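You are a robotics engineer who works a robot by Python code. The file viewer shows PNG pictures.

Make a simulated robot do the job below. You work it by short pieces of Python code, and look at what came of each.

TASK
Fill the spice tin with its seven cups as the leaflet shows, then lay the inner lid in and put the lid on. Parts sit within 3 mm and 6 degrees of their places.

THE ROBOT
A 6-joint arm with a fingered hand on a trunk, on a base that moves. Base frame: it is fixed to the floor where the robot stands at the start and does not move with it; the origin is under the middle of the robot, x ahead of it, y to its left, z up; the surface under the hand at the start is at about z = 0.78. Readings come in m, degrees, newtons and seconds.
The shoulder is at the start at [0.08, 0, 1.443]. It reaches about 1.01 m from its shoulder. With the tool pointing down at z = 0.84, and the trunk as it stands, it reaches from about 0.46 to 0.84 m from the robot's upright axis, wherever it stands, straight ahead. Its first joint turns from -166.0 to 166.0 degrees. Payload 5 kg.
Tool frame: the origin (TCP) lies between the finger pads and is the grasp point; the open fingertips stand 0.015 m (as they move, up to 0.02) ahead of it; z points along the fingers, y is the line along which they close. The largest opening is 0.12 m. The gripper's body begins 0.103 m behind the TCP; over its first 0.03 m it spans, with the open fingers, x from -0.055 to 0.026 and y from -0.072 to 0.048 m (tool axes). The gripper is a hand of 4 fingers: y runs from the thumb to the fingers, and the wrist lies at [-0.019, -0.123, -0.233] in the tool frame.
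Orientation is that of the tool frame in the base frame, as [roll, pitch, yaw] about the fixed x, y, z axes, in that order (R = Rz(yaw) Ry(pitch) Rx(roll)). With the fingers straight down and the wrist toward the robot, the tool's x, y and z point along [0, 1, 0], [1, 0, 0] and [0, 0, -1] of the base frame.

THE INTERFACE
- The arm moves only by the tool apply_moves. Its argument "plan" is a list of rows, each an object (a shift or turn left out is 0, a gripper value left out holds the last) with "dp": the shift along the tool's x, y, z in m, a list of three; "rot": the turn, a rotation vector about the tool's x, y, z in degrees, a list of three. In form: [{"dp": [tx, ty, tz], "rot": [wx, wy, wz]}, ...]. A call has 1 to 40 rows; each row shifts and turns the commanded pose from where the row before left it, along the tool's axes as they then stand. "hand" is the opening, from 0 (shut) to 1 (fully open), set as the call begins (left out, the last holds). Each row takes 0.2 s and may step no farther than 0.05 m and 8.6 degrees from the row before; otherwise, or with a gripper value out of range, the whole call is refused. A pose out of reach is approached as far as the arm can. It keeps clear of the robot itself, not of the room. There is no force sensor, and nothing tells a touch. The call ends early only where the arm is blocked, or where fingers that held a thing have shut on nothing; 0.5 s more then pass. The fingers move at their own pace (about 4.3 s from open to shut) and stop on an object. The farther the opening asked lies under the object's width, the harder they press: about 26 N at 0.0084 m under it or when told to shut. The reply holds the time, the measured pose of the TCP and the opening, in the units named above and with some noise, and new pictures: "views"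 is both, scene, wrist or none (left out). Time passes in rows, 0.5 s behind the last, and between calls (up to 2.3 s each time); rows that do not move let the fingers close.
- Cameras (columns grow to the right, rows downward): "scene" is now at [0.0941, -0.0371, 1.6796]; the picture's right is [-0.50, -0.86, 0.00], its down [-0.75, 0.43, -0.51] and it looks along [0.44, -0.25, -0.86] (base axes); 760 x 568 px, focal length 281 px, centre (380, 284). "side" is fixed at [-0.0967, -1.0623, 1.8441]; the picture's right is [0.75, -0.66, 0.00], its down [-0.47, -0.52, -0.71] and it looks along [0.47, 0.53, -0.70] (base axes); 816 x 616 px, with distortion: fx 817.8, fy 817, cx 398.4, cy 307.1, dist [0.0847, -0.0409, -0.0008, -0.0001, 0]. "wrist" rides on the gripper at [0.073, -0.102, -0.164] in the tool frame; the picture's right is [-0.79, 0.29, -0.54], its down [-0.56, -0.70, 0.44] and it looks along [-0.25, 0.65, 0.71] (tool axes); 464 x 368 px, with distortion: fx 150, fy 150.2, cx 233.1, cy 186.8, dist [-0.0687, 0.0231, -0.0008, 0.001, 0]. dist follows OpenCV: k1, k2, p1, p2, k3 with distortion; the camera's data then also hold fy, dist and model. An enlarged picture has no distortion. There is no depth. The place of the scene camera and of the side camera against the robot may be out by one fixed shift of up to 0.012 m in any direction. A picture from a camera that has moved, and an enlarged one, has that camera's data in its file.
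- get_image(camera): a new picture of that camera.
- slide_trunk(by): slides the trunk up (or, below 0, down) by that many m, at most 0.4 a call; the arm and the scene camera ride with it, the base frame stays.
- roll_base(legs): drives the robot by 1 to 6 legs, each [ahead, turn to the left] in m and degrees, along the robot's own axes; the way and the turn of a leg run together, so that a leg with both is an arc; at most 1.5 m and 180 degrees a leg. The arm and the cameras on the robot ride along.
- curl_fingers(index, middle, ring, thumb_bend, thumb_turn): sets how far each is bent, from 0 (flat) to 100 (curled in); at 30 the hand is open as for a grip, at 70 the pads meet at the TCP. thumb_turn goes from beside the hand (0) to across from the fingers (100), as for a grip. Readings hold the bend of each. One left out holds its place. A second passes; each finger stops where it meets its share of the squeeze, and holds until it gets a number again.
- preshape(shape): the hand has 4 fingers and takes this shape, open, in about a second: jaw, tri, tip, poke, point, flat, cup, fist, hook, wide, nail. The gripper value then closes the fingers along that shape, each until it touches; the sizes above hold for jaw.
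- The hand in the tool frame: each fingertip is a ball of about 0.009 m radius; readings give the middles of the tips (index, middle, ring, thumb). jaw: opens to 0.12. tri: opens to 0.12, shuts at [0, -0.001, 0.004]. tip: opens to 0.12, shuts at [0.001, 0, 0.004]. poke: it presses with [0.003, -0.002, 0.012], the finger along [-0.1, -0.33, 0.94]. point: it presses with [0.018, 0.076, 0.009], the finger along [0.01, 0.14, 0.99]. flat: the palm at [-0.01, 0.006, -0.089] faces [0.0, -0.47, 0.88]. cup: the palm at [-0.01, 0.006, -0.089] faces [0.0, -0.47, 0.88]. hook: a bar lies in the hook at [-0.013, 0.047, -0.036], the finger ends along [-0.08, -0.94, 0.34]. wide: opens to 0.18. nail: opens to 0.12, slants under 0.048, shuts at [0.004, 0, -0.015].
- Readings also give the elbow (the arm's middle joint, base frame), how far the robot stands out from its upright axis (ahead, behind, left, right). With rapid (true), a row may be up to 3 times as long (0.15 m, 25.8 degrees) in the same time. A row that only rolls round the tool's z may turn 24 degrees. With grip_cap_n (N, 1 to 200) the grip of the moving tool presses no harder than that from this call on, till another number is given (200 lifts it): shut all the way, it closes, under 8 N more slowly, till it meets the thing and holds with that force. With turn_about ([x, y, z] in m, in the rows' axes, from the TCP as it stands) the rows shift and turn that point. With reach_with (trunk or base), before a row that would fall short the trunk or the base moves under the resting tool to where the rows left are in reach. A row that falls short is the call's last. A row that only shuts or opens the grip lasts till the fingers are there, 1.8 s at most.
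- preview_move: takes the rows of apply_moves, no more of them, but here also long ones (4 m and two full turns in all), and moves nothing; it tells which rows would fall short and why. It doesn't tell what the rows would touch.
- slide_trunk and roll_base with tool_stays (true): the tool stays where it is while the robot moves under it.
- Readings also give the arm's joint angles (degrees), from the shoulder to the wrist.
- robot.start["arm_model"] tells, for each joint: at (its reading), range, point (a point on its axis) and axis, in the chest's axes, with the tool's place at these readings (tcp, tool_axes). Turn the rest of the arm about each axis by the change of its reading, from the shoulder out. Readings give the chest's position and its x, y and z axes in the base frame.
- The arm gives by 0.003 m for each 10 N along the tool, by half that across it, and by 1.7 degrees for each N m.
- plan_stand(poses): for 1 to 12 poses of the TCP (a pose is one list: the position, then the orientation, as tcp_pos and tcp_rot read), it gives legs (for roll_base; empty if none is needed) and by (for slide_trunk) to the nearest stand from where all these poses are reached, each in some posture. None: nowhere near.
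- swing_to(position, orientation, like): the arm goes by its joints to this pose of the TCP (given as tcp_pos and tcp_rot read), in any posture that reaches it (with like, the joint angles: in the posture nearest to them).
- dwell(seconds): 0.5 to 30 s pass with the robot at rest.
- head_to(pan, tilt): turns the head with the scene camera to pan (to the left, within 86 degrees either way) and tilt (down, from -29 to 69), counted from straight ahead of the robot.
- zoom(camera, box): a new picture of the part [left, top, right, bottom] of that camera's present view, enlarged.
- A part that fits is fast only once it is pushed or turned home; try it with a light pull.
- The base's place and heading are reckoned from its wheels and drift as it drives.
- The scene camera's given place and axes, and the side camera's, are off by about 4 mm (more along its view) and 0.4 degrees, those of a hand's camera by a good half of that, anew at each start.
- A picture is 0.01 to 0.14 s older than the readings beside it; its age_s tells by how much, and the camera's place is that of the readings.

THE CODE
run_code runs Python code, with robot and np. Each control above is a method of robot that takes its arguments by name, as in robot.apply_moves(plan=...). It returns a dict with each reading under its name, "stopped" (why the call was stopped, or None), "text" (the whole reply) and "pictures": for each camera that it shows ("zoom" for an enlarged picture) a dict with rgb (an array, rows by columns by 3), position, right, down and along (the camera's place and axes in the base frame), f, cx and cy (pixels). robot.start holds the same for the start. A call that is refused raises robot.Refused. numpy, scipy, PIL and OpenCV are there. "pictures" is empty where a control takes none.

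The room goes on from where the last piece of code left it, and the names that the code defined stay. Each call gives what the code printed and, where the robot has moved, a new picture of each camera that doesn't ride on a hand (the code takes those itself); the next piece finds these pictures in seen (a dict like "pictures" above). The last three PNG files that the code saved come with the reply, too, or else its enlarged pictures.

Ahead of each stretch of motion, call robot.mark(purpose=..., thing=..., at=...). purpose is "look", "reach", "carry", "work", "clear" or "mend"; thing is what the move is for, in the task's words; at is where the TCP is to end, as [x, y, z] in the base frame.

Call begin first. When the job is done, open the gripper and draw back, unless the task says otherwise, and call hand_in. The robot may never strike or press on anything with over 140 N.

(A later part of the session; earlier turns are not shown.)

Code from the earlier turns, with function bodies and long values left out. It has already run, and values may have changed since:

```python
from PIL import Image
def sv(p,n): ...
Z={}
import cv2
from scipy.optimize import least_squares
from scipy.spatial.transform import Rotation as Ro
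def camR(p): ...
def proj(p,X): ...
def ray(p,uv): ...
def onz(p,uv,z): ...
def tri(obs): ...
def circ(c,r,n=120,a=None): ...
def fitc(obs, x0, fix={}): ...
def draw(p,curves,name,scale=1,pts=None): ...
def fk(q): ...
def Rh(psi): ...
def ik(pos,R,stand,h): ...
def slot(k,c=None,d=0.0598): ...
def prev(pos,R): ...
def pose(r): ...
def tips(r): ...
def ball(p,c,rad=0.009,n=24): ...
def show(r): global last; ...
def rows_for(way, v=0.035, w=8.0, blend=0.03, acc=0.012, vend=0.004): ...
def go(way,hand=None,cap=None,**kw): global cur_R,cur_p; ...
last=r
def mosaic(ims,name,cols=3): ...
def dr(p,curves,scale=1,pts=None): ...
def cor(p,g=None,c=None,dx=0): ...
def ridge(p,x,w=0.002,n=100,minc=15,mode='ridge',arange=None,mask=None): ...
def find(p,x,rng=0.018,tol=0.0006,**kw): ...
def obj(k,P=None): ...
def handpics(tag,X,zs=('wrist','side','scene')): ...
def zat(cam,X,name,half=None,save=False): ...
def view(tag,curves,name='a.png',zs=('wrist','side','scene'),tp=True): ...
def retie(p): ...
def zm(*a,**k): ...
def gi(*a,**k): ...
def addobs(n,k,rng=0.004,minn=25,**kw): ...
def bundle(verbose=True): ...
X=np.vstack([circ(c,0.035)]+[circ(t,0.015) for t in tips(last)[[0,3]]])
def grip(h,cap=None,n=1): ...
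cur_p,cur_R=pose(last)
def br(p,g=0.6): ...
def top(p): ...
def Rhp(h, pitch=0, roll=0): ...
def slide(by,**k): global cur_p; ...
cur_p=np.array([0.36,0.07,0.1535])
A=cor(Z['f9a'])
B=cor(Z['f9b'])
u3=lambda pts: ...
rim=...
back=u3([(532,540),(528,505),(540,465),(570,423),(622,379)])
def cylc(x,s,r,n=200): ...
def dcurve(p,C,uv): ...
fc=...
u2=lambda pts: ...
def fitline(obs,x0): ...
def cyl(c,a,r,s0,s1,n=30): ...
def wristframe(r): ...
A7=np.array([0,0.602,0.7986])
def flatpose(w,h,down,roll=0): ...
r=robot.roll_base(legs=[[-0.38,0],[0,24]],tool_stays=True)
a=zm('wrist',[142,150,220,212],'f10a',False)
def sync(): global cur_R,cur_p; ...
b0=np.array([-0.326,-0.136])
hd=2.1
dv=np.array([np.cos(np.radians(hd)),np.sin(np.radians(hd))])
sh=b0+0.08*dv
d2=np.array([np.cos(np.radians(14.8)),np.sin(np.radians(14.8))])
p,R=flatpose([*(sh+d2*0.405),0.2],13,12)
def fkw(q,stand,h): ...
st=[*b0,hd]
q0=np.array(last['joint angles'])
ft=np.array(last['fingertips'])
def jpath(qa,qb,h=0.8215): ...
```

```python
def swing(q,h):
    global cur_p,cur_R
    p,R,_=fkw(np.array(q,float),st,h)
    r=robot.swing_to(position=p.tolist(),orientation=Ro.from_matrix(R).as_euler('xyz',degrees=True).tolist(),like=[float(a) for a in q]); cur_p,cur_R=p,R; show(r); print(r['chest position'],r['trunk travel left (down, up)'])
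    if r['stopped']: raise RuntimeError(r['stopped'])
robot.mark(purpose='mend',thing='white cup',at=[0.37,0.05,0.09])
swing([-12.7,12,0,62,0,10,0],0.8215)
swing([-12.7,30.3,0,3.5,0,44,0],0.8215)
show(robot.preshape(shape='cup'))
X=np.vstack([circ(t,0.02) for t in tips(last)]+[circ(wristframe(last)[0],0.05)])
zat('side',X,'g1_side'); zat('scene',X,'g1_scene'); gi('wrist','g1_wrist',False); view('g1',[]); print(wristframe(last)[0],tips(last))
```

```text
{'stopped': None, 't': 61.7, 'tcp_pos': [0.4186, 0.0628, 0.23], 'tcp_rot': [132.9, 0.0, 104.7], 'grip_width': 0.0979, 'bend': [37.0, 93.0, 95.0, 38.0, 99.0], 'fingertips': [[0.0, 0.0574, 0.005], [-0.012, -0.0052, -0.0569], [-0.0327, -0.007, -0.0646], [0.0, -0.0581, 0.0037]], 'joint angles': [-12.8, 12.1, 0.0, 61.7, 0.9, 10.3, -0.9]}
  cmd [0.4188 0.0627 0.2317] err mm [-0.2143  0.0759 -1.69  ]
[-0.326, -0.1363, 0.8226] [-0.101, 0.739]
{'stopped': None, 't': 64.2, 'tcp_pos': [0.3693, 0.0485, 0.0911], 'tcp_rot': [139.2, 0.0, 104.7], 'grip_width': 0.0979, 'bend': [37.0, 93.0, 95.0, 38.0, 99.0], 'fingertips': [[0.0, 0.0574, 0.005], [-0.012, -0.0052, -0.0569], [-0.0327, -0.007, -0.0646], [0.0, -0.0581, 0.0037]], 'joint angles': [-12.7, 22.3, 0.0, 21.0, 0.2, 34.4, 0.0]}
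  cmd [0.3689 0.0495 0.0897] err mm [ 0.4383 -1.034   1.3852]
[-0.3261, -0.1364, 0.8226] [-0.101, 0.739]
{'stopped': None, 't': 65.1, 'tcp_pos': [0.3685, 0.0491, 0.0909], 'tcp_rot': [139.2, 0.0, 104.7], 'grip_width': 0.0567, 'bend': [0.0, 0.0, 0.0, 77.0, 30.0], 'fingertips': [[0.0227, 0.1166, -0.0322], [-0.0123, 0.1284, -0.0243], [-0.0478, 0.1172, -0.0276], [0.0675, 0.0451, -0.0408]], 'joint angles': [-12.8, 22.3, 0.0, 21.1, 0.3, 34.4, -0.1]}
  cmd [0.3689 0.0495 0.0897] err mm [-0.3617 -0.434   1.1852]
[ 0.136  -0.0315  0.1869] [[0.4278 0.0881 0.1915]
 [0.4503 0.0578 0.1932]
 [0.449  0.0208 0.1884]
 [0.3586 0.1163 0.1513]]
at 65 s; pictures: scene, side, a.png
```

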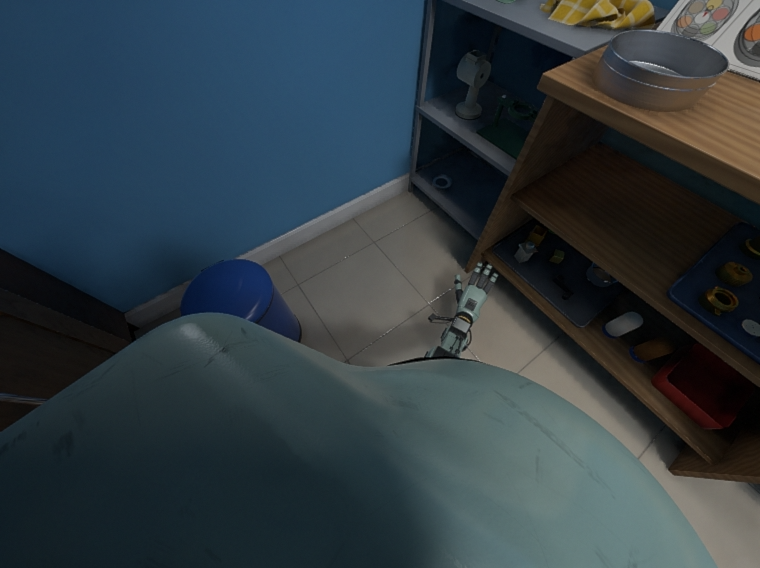

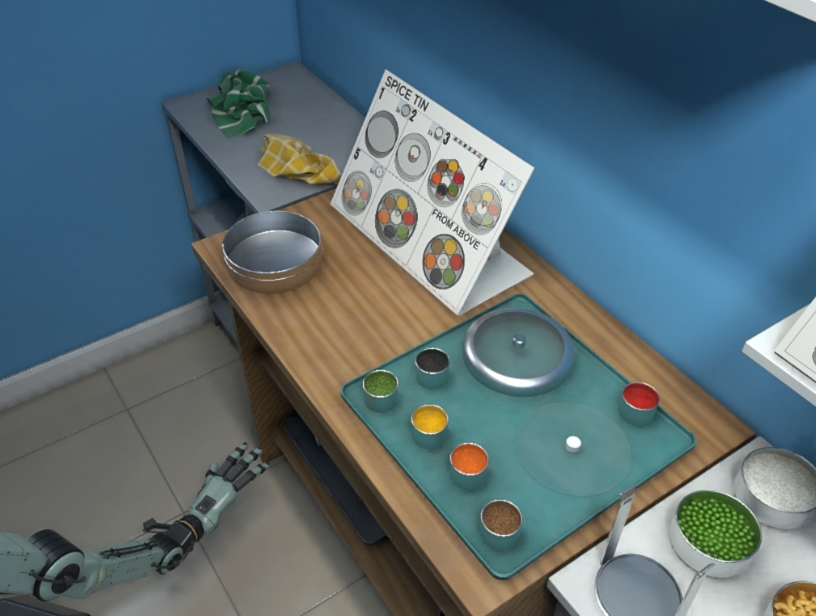

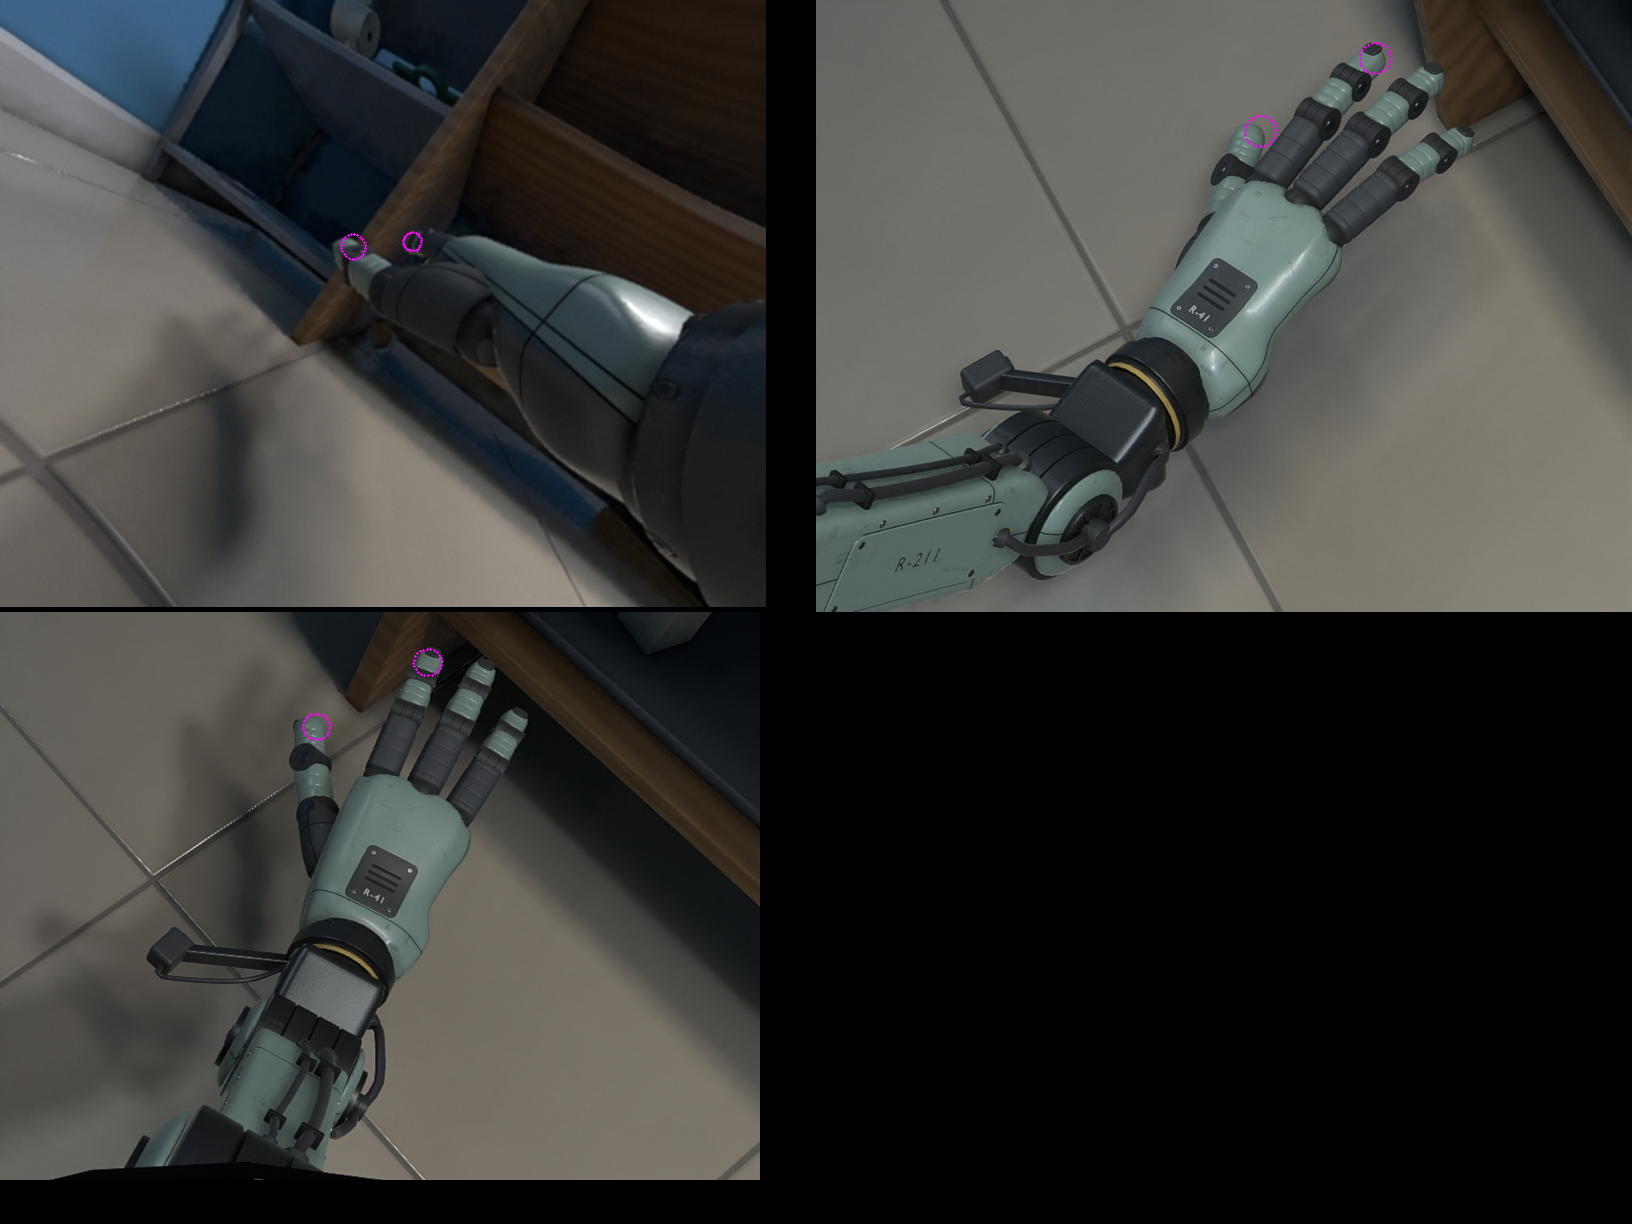

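```python
zm('wrist',[165,150,305,260],'g1z',False); zm('wrist',[260,220,440,368],'g1r',False)
print(robot.swing_to.__doc__)
r=robot.slide_trunk(by=-0.1); show(r); print(r['text'][-480:]); sync(); print(wristframe(last)[0],tips(last))
zm('wrist',[165,120,305,230],'g2z',False); gi('wrist','g2_wrist',False)
mosaic([cv2.resize(br(Z[n],0.65),None,fx=2,fy=2,interpolation=cv2.INTER_CUBIC) for n in('g1z','g1r','g2z','g2_wrist')],'a.png',2)
```

```text
None
{'stopped': None, 't': 66.2, 'tcp_pos': [0.3684, 0.0486, 0.0439], 'tcp_rot': [139.3, 0.0, 104.7], 'grip_width': 0.0594, 'bend': [0.0, 0.0, 0.0, 78.0, 25.0], 'fingertips': [[0.0243, 0.1184, -0.0344], [-0.0117, 0.1298, -0.0252], [-0.048, 0.1181, -0.0304], [0.0652, 0.0485, -0.0408]], 'joint angles': [-12.8, 22.7, 0.0, 20.1, 0.4, 34.9, -0.2]}
  cmd [0.3689 0.0495 0.0897] err mm [ -0.4617  -0.934  -45.8148]
0, 20.1, 0.4, 34.9, -0.2]
elbow: [-0.0603, -0.0819, 0.4172]
out of reach, approached as far as the arm can: row 1 (row 1: the arm would meet the robot's body; short by 0.055 m and 0.0 degrees)
trunk travel left (down, up): [-0.056, 0.784]
robot x, y, heading: [-0.3256, -0.1357, 2.1]
stands out: [0.795, 0.296, 0.338, 0.338]
chest position: [-0.3256, -0.1368, 0.7759]
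chest axes: [[0.9993, 0.0365, -0.0001], [-0.0365, 0.9993, 0.0], [0.0001, 0.0, 1.0]]
head pan, tilt: [44.9, 59.9]
sync [0.321  0.9048 0.9364]
[ 0.1361 -0.032   0.1403] [[0.4274 0.0892 0.1472]
 [0.4507 0.0581 0.1476]
 [0.448  0.0199 0.144 ]
 [0.3617 0.1142 0.1065]]
at 66 s; pictures: scene, side, a.png
```

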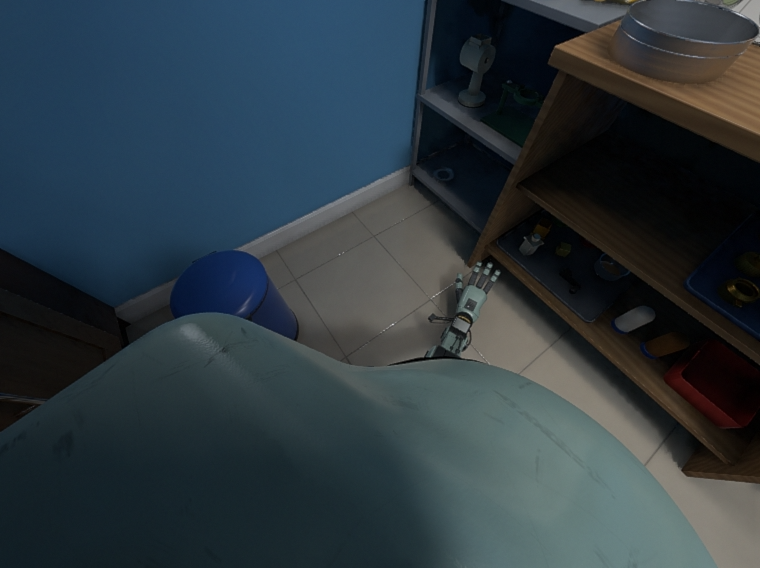

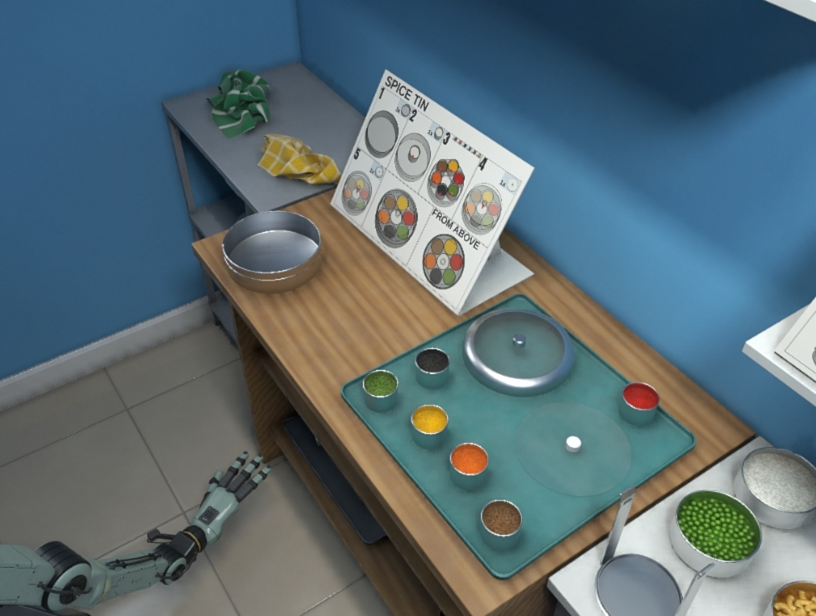

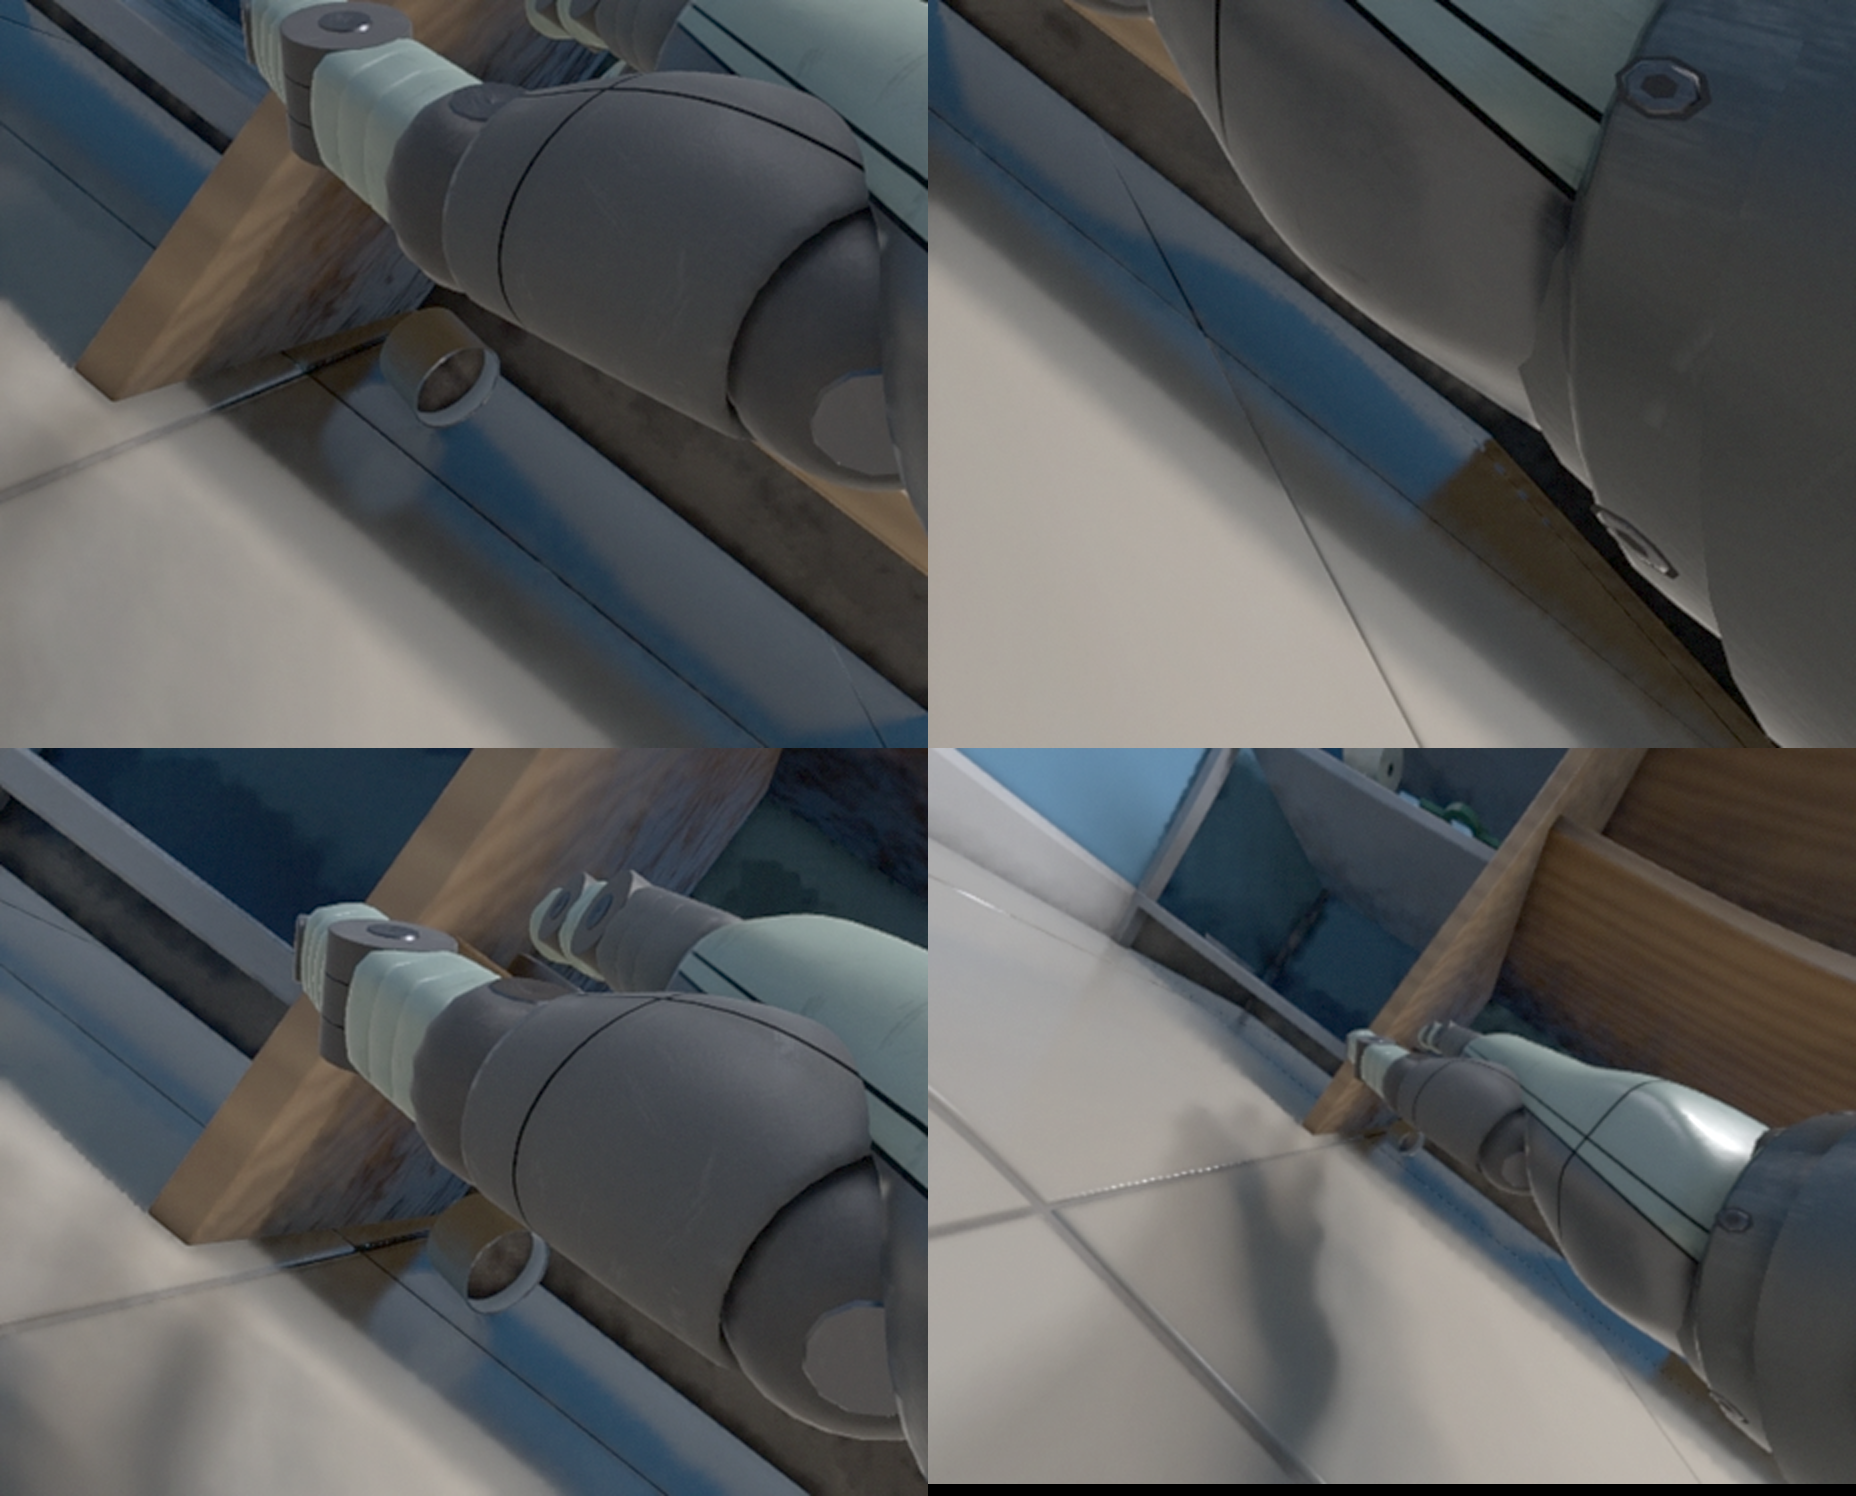

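```python
G1=cor(Z['g1z']); G1r=cor(Z['g1r']); G2=cor(Z['g2z']); GS=cor(Z['g1_scene'])
print('under edge',fitline([(G1,u2([(752,441),(840,507),(926,574)])),(G1r,u2([(139,1),(262,95)])),(GS,[(460,24),(758,293)])],[0.5,0.11,0.12]))
print('under edge',fitline([(G1,u2([(752,441),(840,507),(926,574)])),(G1r,u2([(139,1),(262,95)])),(A,u3([(568,340),(835,493),(1390,806)])),(B,u3([(356,206),(790,447)]))],[0.5,0.11,0.12]))
print('panel foot',tri([(G1,u2([(113,401)])[0]),(GS,(361,100))]),tri([(G2,u2([(189,1245-748)])[0]),(GS,(361,100))]),tri([(G1,u2([(113,401)])[0]),(B,u3([(140,516)])[0])]))
rim1=u2([(416,405),(423,378),(445,355),(470,346),(493,352),(499,372),(488,399),(465,420),(440,427),(422,420)]); back1=u2([(382,355),(390,330),(412,312),(435,307)])
s=least_squares(lambda x:np.r_[dcurve(A,cylc(x,0.021,0.028,3000),rim),dcurve(A,cylc(x,-0.0205,0.028,3000),back),dcurve(G1,cylc(x,0.021,0.028,3000),rim1),dcurve(G1,cylc(x,-0.0205,0.028,3000),back1)],fc,diff_step=1e-4); print(s.x,np.degrees(s.x[2]),s.cost)
q=[-12.7,30.0,0,2.6,0,45,0]; p,R,P=fkw(np.array(q),st,0.776); print(p,P[5],np.degrees(np.arcsin(-(R@A7)[2])),prev(p,R)['text'])
```

```text
under edge (array([0.504 , 0.1232]), np.float64(6.919942677853639), array([ 0.5,  0. ,  0.2, -0.2, -0.5, -0.5,  0.5,  0.8]))
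under edge (array([0.5025, 0.1233]), np.float64(6.49856691269556), array([ 0.5,  0. ,  0.2, -0.2, -0.5, -0.1,  0.3,  0.4,  0.2, -0.8, -0.3]))
panel foot (array([ 0.4973,  0.1338, -0.0017]), array([0.0011, 0.0011])) (array([ 0.4976,  0.1334, -0.0021]), array([0.0015, 0.0015])) (array([ 0.5004,  0.1349, -0.0052]), array([0.0023, 0.0023]))
[ 0.7429  0.0377 -2.3541  0.0212] -134.87840500775275 110.64600095436624
[0.3607 0.0474 0.0389] [ 0.1287 -0.0341  0.1357] 12.381051402086655 every row is in reach
fingertips at the last pose, as now bent (base frame): [[0.42, 0.088, 0.141], [0.443, 0.057, 0.143], [0.441, 0.019, 0.138], [0.353, 0.113, 0.101]]
at 66 s; pictures: scene, side
```

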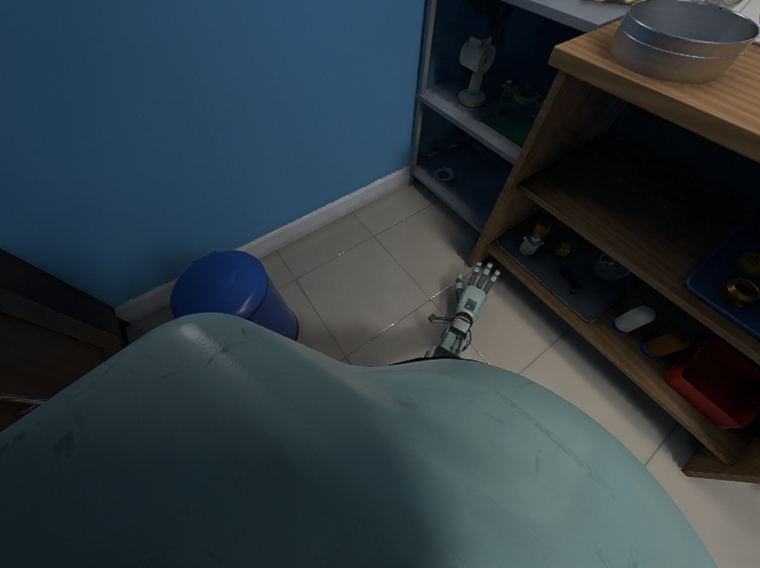

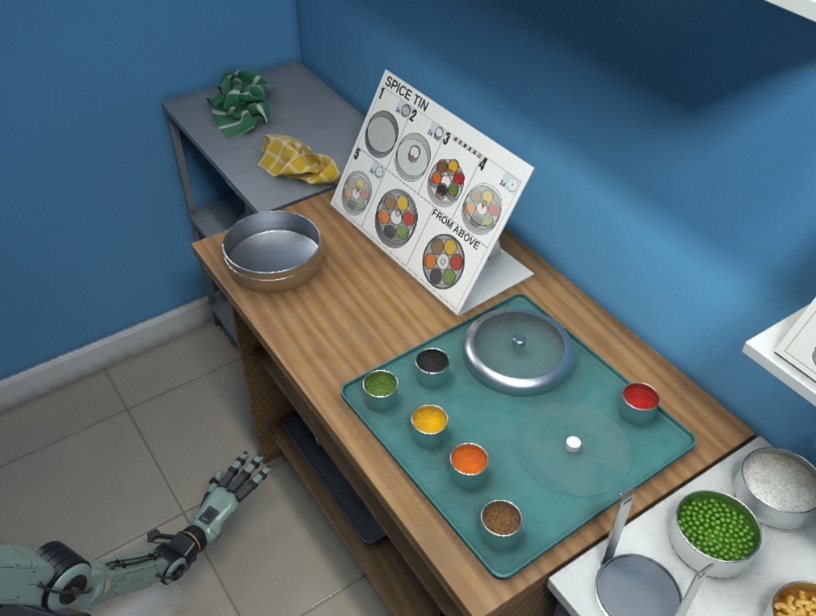

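```python
r=robot.swing_to(position=p.tolist(),orientation=Ro.from_matrix(R).as_euler('xyz',degrees=True).tolist(),like=[-12.7,31.0,0,2.0,0,45.5,0]); cur_p,cur_R=p,R; show(r); print(r['text'][-420:]); print(wristframe(last)[0])
```

```text
{'stopped': None, 't': 66.9, 'tcp_pos': [0.3604, 0.0462, 0.0393], 'tcp_rot': [139.2, 0.0, 104.7], 'grip_width': 0.0594, 'bend': [0.0, 0.0, 0.0, 78.0, 25.0], 'fingertips': [[0.0243, 0.1184, -0.0344], [-0.0117, 0.1298, -0.0252], [-0.048, 0.1181, -0.0304], [0.0652, 0.0485, -0.0408]], 'joint angles': [-12.8, 23.0, 0.0, 17.8, 0.3, 37.0, -0.1]}
  cmd [0.3607 0.0474 0.0389] err mm [-0.2661 -1.1686  0.409 ]
048, 0.1181, -0.0304], [0.0652, 0.0485, -0.0408]]
joint angles: [-12.8, 23.0, 0.0, 17.8, 0.3, 37.0, -0.1]
elbow: [-0.0591, -0.0865, 0.4168]
trunk travel left (down, up): [-0.056, 0.784]
robot x, y, heading: [-0.3256, -0.1357, 2.1]
stands out: [0.787, 0.296, 0.338, 0.338]
chest position: [-0.3256, -0.1369, 0.7758]
chest axes: [[0.9993, 0.0365, 0.0], [-0.0365, 0.9993, 0.0], [0.0, 0.0, 1.0]]
head pan, tilt: [44.9, 59.9]
[ 0.1279 -0.0344  0.1353]
at 67 s; pictures: scene, side
```

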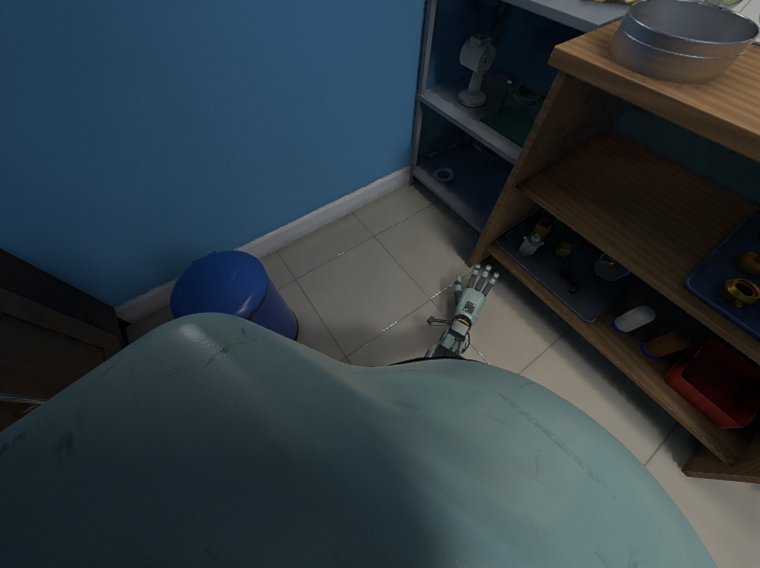

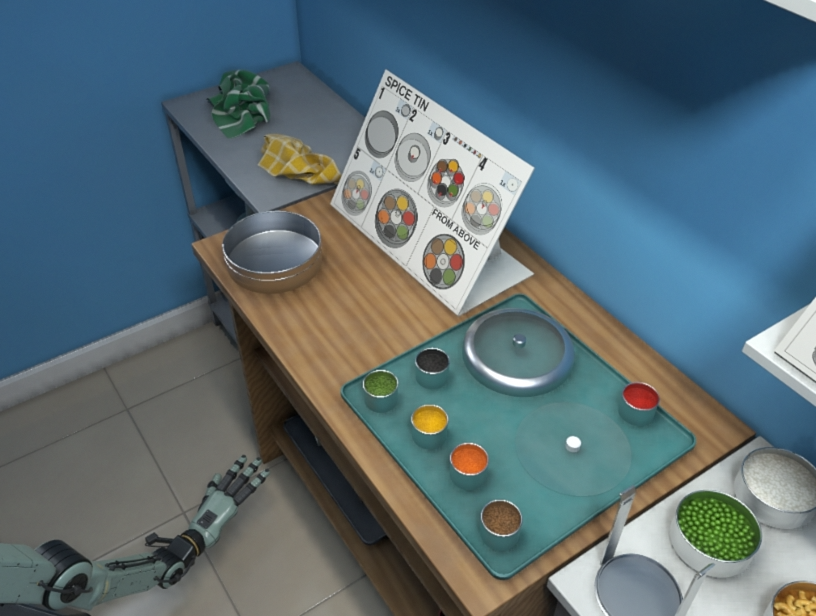

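```python
d2=np.array([np.cos(np.radians(14.8)),np.sin(np.radians(14.8))])
for Lr in (0.749,0.751,0.752,0.753,0.755,0.76):
    for zw in [0.145,0.135,0.125,0.115,0.105]:
        p,R=flatpose([*(sh+d2*np.sqrt(Lr**2-(0.776-zw)**2)),zw],14.7,12.4)
        t=prev(p,R)['text'].split('\n')[0]; print(Lr,zw,t[:190].replace('would fall short: row 1 (row 1: ',''))
```

```text
0.749 0.145 every row is in reach
0.749 0.135 every row is in reach
0.749 0.125 the arm would meet the robot's body; short by 0.019 m and 0.0 degrees; no clear posture reaches the last pose from here; with reach_with the robot looks for a
0.749 0.115 the arm would meet the robot's body; short by 0.039 m and 0.0 degrees; no clear posture reaches the last pose from here; with reach_with the robot looks for a
0.749 0.105 the arm would meet the robot's body; short by 0.061 m and 0.0 degrees; no clear posture reaches the last pose from here; with reach_with the robot looks for a
0.751 0.145 every row is in reach
0.751 0.135 every row is in reach
0.751 0.125 the arm would meet the robot's body; short by 0.011 m and 0.0 degrees; another posture of the arm reaches the last pose; with reach_with the robot looks for a
0.751 0.115 the arm would meet the robot's body; short by 0.035 m and 0.0 degrees; no clear posture reaches the last pose from here; with reach_with the robot looks for a
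0.751 0.105 the arm would meet the robot's body; short by 0.057 m and 0.0 degrees; no clear posture reaches the last pose from here; with reach_with the robot looks for a
0.752 0.145 every row is in reach
0.752 0.135 every row is in reach
0.752 0.125 every row is in reach
0.752 0.115 the arm would meet the robot's body; short by 0.032 m and 0.0 degrees; no clear posture reaches the last pose from here; with reach_with the robot looks for a
0.752 0.105 the arm would meet the robot's body; short by 0.056 m and 0.0 degrees; no clear posture reaches the last pose from here; with reach_with the robot looks for a
0.753 0.145 every row is in reach
0.753 0.135 the arm is stretched; short by 0.003 m and 0.0 degrees; no clear posture reaches the last pose from here; with reach_with the robot looks for a place from whi
0.753 0.125 every row is in reach
0.753 0.115 the arm would meet the robot's body; short by 0.029 m and 0.0 degrees; no clear posture reaches the last pose from here; with reach_with the robot looks for a
0.753 0.105 the arm would meet the robot's body; short by 0.053 m and 0.0 degrees; no clear posture reaches the last pose from here; with reach_with the robot looks for a
0.755 0.145 the arm is stretched; short by 0.01 m and 0.0 degrees; no clear posture reaches the last pose from here; with reach_with the robot looks for a place from whic
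0.755 0.135 the arm is stretched; short by 0.007 m and 0.0 degrees; no clear posture reaches the last pose from here; with reach_with the robot looks for a place from whi
0.755 0.125 the arm is stretched; short by 0.008 m and 0.0 degrees; no clear posture reaches the last pose from here; with reach_with the robot looks for a place from whi
0.755 0.115 the arm is stretched; short by 0.011 m and 0.0 degrees; no clear posture reaches the last pose from here; with reach_with the robot looks for a place from whi
0.755 0.105 the arm would meet the robot's body; short by 0.048 m and 0.0 degrees; no clear posture reaches the last pose from here; with reach_with the robot looks for a
0.76 0.145 the arm is stretched; short by 0.027 m and 0.0 degrees; no clear posture reaches the last pose from here; with reach_with the robot looks for a place from whi
0.76 0.135 the arm is stretched; short by 0.016 m and 0.0 degrees; no clear posture reaches the last pose from here; with reach_with the robot looks for a place from whi
0.76 0.125 the arm is stretched; short by 0.01 m and 0.0 degrees; no clear posture reaches the last pose from here; with reach_with the robot looks for a place from whic
0.76 0.115 the arm is stretched; short by 0.018 m and 0.0 degrees; no clear posture reaches the last pose from here; with reach_with the robot looks for a place from whi
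0.76 0.105 the arm is stretched; short by 0.03 m and 0.0 degrees; no clear posture reaches the last pose from here; with reach_with the robot looks for a place from whic
at 67 s; pictures: scene, side
```

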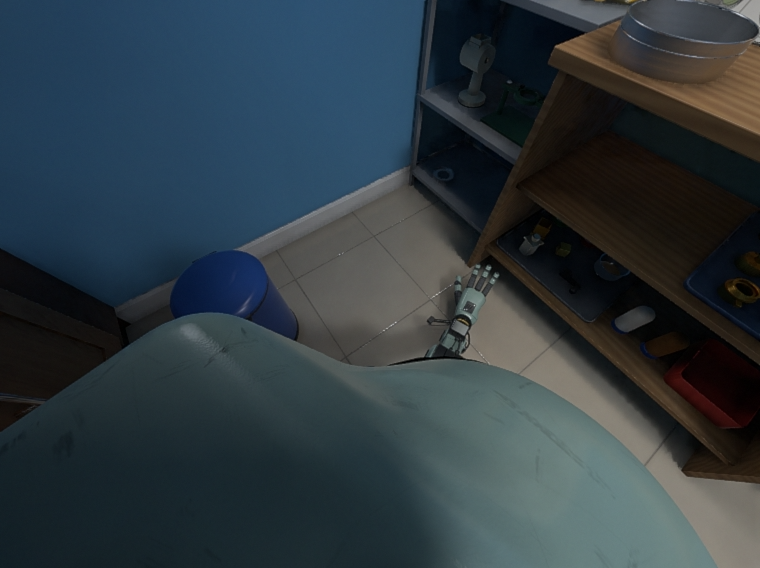

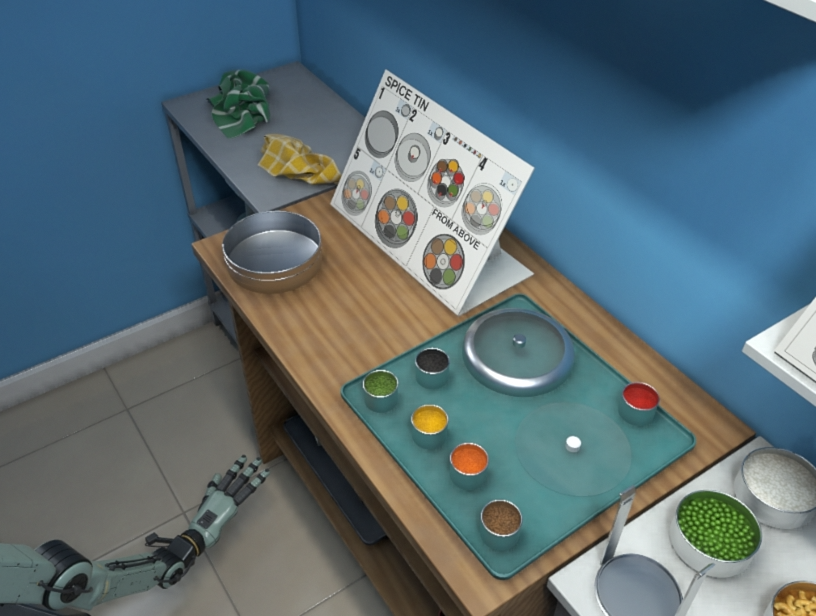

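```python
for Lr,zw in [(0.7495,0.128),(0.7495,0.126),(0.75,0.127),(0.75,0.125),(0.75,0.123),(0.7505,0.125),(0.751,0.125)]:
    p,R=flatpose([*(sh+d2*np.sqrt(Lr**2-(0.776-zw)**2)),zw],14.7,12.4)
    t=prev(p,R)['text'].split('\n')[0]; print(Lr,zw,t[:190].replace('would fall short: row 1 (row 1: ',''))
    if 'another posture' in t: break
r=robot.swing_to(position=p.tolist(),orientation=Ro.from_matrix(R).as_euler('xyz',degrees=True).tolist(),like=[-12.7,29.0,0,2.0,0,47,0]); cur_p,cur_R=p,R; show(r); print(r['text'][-420:]); print(wristframe(last)[0])
```

```text
0.7495 0.128 the arm would meet the robot's body; short by 0.011 m and 0.0 degrees; no clear posture reaches the last pose from here; with reach_with the robot looks for a
0.7495 0.126 the arm would meet the robot's body; short by 0.015 m and 0.0 degrees; no clear posture reaches the last pose from here; with reach_with the robot looks for a
0.75 0.127 the arm would meet the robot's body; short by 0.012 m and 0.0 degrees; no clear posture reaches the last pose from here; with reach_with the robot looks for a
0.75 0.125 the arm would meet the robot's body; short by 0.016 m and 0.0 degrees; no clear posture reaches the last pose from here; with reach_with the robot looks for a
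0.75 0.123 the arm would meet the robot's body; short by 0.021 m and 0.0 degrees; no clear posture reaches the last pose from here; with reach_with the robot looks for a
0.7505 0.125 the arm would meet the robot's body; short by 0.014 m and 0.0 degrees; another posture of the arm reaches the last pose; with reach_with the robot looks for a
{'stopped': None, 't': 67.9, 'tcp_pos': [0.3469, 0.0416, 0.0273], 'tcp_rot': [139.3, 0.0, 104.7], 'grip_width': 0.0594, 'bend': [0.0, 0.0, 0.0, 78.0, 25.0], 'fingertips': [[0.0243, 0.1184, -0.0344], [-0.0117, 0.1298, -0.0252], [-0.048, 0.1181, -0.0304], [0.0652, 0.0485, -0.0408]], 'joint angles': [-12.6, 23.8, 0.0, 13.0, 0.0, 40.9, 0.1]}
  cmd [0.3472 0.0429 0.0281] err mm [-0.2655 -1.2764 -0.835 ]
[-0.048, 0.1181, -0.0304], [0.0652, 0.0485, -0.0408]]
joint angles: [-12.6, 23.8, 0.0, 13.0, 0.0, 40.9, 0.1]
elbow: [-0.05, -0.083, 0.4214]
trunk travel left (down, up): [-0.056, 0.784]
robot x, y, heading: [-0.3256, -0.1357, 2.1]
stands out: [0.773, 0.296, 0.338, 0.338]
chest position: [-0.3258, -0.1365, 0.7774]
chest axes: [[0.9993, 0.0365, 0.0], [-0.0365, 0.9993, 0.0], [0.0, 0.0, 1.0]]
head pan, tilt: [44.9, 59.9]
[ 0.1146 -0.039   0.1237]
at 68 s; pictures: scene, side
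```

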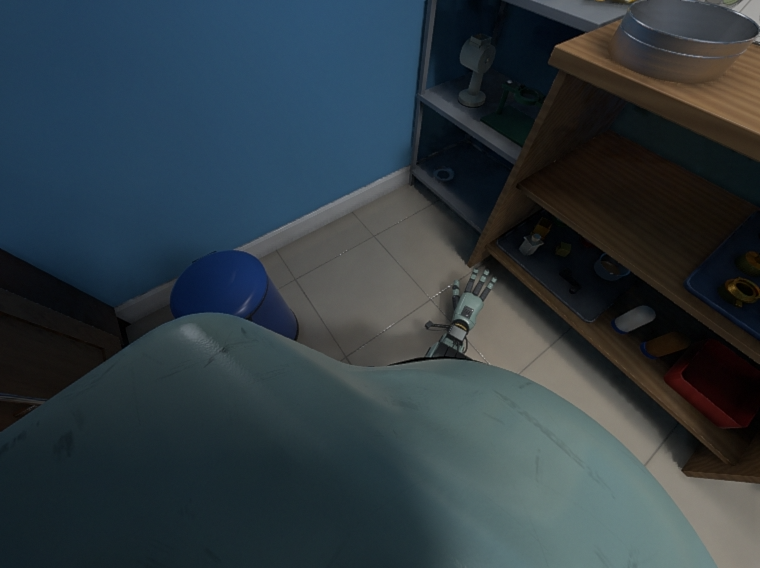

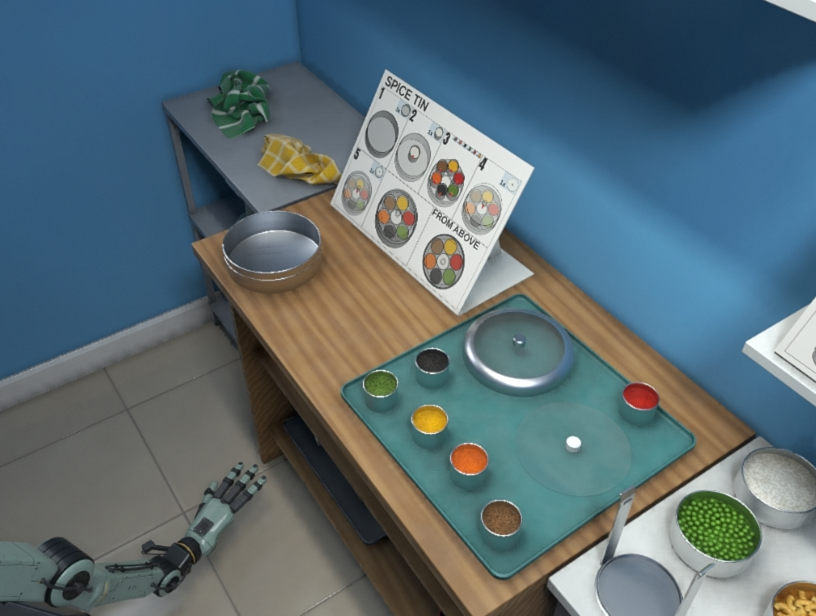

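```python
Lr=0.7518; zw=0.141
p,R=flatpose([*(sh+d2*np.sqrt(Lr**2-(0.776-zw)**2)),zw],13.5,12)
go([(p,R)],v=0.01,acc=0.006)
r=robot.slide_trunk(by=-0.055); show(r); print(r['text'][-480:]); sync(); print(wristframe(last)[0],tips(last))
```

```text
5 rows
{'stopped': None, 't': 69.5, 'tcp_pos': [0.3774, 0.0446, 0.0469], 'tcp_rot': [139.2, -0.1, 103.7], 'grip_width': 0.0594, 'bend': [0.0, 0.0, 0.0, 78.0, 25.0], 'fingertips': [[0.0243, 0.1184, -0.0344], [-0.0117, 0.1298, -0.0252], [-0.048, 0.1181, -0.0304], [0.0652, 0.0485, -0.0408]], 'joint angles': [-12.5, 26.6, 0.0, 12.8, 1.4, 38.3, -0.8]}
  cmd [0.3775 0.0456 0.0458] err mm [-0.1262 -0.97    1.0521]
{'stopped': None, 't': 70.5, 'tcp_pos': [0.3772, 0.0443, 0.0113], 'tcp_rot': [139.1, -0.1, 103.7], 'grip_width': 0.0594, 'bend': [0.0, 0.0, 0.0, 78.0, 25.0], 'fingertips': [[0.0243, 0.1184, -0.0344], [-0.0117, 0.1298, -0.0252], [-0.048, 0.1181, -0.0304], [0.0652, 0.0485, -0.0408]], 'joint angles': [-12.5, 26.7, 0.0, 12.7, 1.4, 38.4, -0.8]}
  cmd [0.3775 0.0456 0.0458] err mm [ -0.3262  -1.27   -34.5479]
 26.7, 0.0, 12.7, 1.4, 38.4, -0.8]
elbow: [-0.0338, -0.0795, 0.3961]
out of reach, approached as far as the arm can: row 1 (row 1: the arm would meet the robot's body; short by 0.019 m and 0.0 degrees)
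trunk travel left (down, up): [-0.02, 0.82]
robot x, y, heading: [-0.3256, -0.1357, 2.1]
stands out: [0.803, 0.296, 0.338, 0.338]
chest position: [-0.3262, -0.1358, 0.7413]
chest axes: [[0.9993, 0.0365, 0.0], [-0.0365, 0.9993, 0.0], [0.0, 0.0, 1.0]]
head pan, tilt: [44.9, 60.0]
sync [-0.0749  0.3759 -0.1759]
[ 0.1432 -0.0325  0.1068] [[0.4366 0.0836 0.1149]
 [0.4593 0.0521 0.1153]
 [0.456  0.0139 0.1115]
 [0.3714 0.1099 0.074 ]]
at 71 s; pictures: scene, side
```

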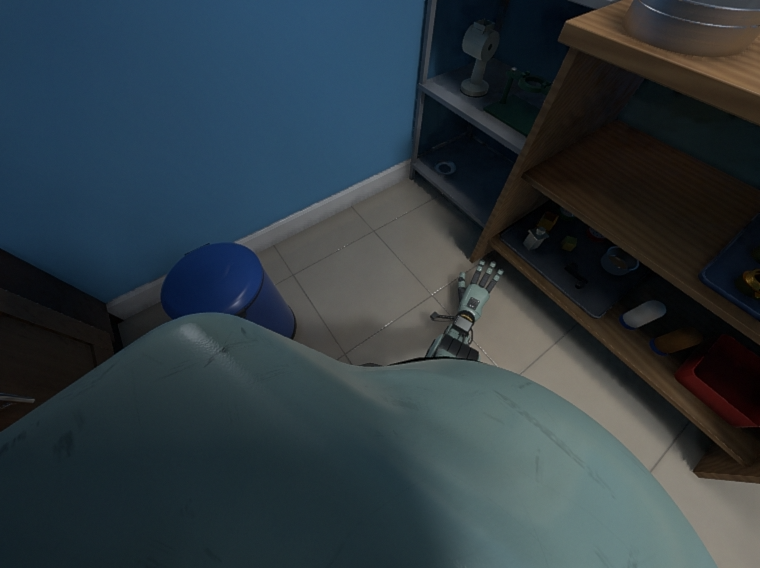

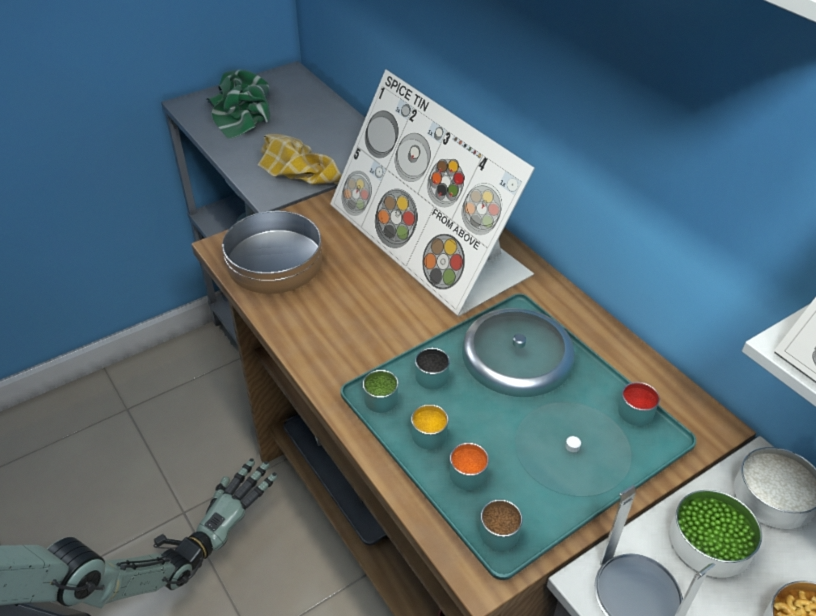

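```python
p,R=flatpose([*(sh+d2*np.sqrt(Lr**2-(0.7405-0.12)**2)),0.12],13.5,12)
go([(p,R)],v=0.01,acc=0.006)
r=robot.slide_trunk(by=-0.02); show(r); print(r['text'][-420:]); sync(); print(wristframe(last)[0],tips(last))
for L_ in (0.751,0.752,0.753):
    for zw in [0.095,0.09,0.087,0.084,0.081,0.078]:
        p,R=flatpose([*(sh+d2*np.sqrt(L_**2-(0.7205-zw)**2)),zw],13.5,12)
        t=prev(p,R)['text'].split('\n')[0]; print(L_,zw,t[:150].replace('would fall short: row 1 (row 1: ',''))
```

```text
5 rows
{'stopped': None, 't': 72.1, 'tcp_pos': [0.3975, 0.0504, 0.026], 'tcp_rot': [139.1, -0.1, 103.3], 'grip_width': 0.0594, 'bend': [0.0, 0.0, 0.0, 78.0, 25.0], 'fingertips': [[0.0243, 0.1184, -0.0344], [-0.0117, 0.1298, -0.0252], [-0.048, 0.1181, -0.0304], [0.0652, 0.0485, -0.0408]], 'joint angles': [-12.8, 29.5, 0.0, 10.8, 2.8, 37.6, -1.7]}
  cmd [0.3988 0.0512 0.0248] err mm [-1.3103 -0.7935  1.1521]
{'stopped': None, 't': 73.0, 'tcp_pos': [0.3984, 0.0508, 0.0073], 'tcp_rot': [139.1, 0.0, 103.1], 'grip_width': 0.0594, 'bend': [0.0, 0.0, 0.0, 78.0, 25.0], 'fingertips': [[0.0243, 0.1184, -0.0344], [-0.0117, 0.1298, -0.0252], [-0.048, 0.1181, -0.0304], [0.0652, 0.0485, -0.0408]], 'joint angles': [-12.8, 29.5, 0.0, 10.7, 2.7, 37.7, -1.7]}
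  cmd [0.3988 0.0512 0.0248] err mm [ -0.4103  -0.3935 -17.5479]
, 0.1181, -0.0304], [0.0652, 0.0485, -0.0408]]
joint angles: [-12.8, 29.5, 0.0, 10.7, 2.7, 37.7, -1.7]
elbow: [-0.0189, -0.0731, 0.3858]
trunk travel left (down, up): [0.0, 0.84]
robot x, y, heading: [-0.3256, -0.1357, 2.1]
stands out: [0.824, 0.296, 0.338, 0.338]
chest position: [-0.3255, -0.1358, 0.7224]
chest axes: [[0.9993, 0.0365, 0.0001], [-0.0365, 0.9993, 0.0], [-0.0001, 0.0, 1.0]]
head pan, tilt: [44.9, 60.0]
sync [-0.4508  0.0311 -1.413 ]
[ 0.1636 -0.0234  0.1029] [[0.4581 0.0896 0.1108]
 [0.4805 0.0579 0.1113]
 [0.4768 0.0198 0.1076]
 [0.3933 0.1166 0.0699]]
0.751 0.095 every row is in reach
0.751 0.09 every row is in reach
0.751 0.087 every row is in reach
0.751 0.084 the arm would meet the robot's body; short by 0.01 m and 0.0 degrees; no clear posture reaches the last pose from here
0.751 0.081 the arm would meet the robot's body; short by 0.015 m and 0.0 degrees; no clear posture reaches the last pose from her
0.751 0.078 the arm would meet the robot's body; short by 0.019 m and 0.0 degrees; no clear posture reaches the last pose from her
0.752 0.095 every row is in reach
0.752 0.09 every row is in reach
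0.752 0.087 the arm would meet the robot's body; short by 0.009 m and 0.0 degrees; no clear posture reaches the last pose from her
0.752 0.084 the arm would meet the robot's body; short by 0.007 m and 0.0 degrees; no clear posture reaches the last pose from her
0.752 0.081 the arm would meet the robot's body; short by 0.01 m and 0.0 degrees; no clear posture reaches the last pose from here
0.752 0.078 the arm would meet the robot's body; short by 0.01 m and 0.0 degrees; no clear posture reaches the last pose from here
0.753 0.095 the arm is stretched; short by 0.005 m and 0.0 degrees; no clear posture reaches the last pose from here; with reach_w
0.753 0.09 the arm is stretched; short by 0.008 m and 0.0 degrees; no clear posture reaches the last pose from here; with reach_w
0.753 0.087 the arm is stretched; short by 0.01 m and 0.0 degrees; no clear posture reaches the last pose from here; with reach_wi
0.753 0.084 the arm is stretched; short by 0.009 m and 0.0 degrees; no clear posture reaches the last pose from here; with reach_w
0.753 0.081 the arm would meet the robot's body; short by 0.014 m and 0.0 degrees; no clear posture reaches the last pose from her
0.753 0.078 the arm would meet the robot's body; short by 0.019 m and 0.0 degrees; no clear posture reaches the last pose from her
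at 73 s; pictures: scene, side
```

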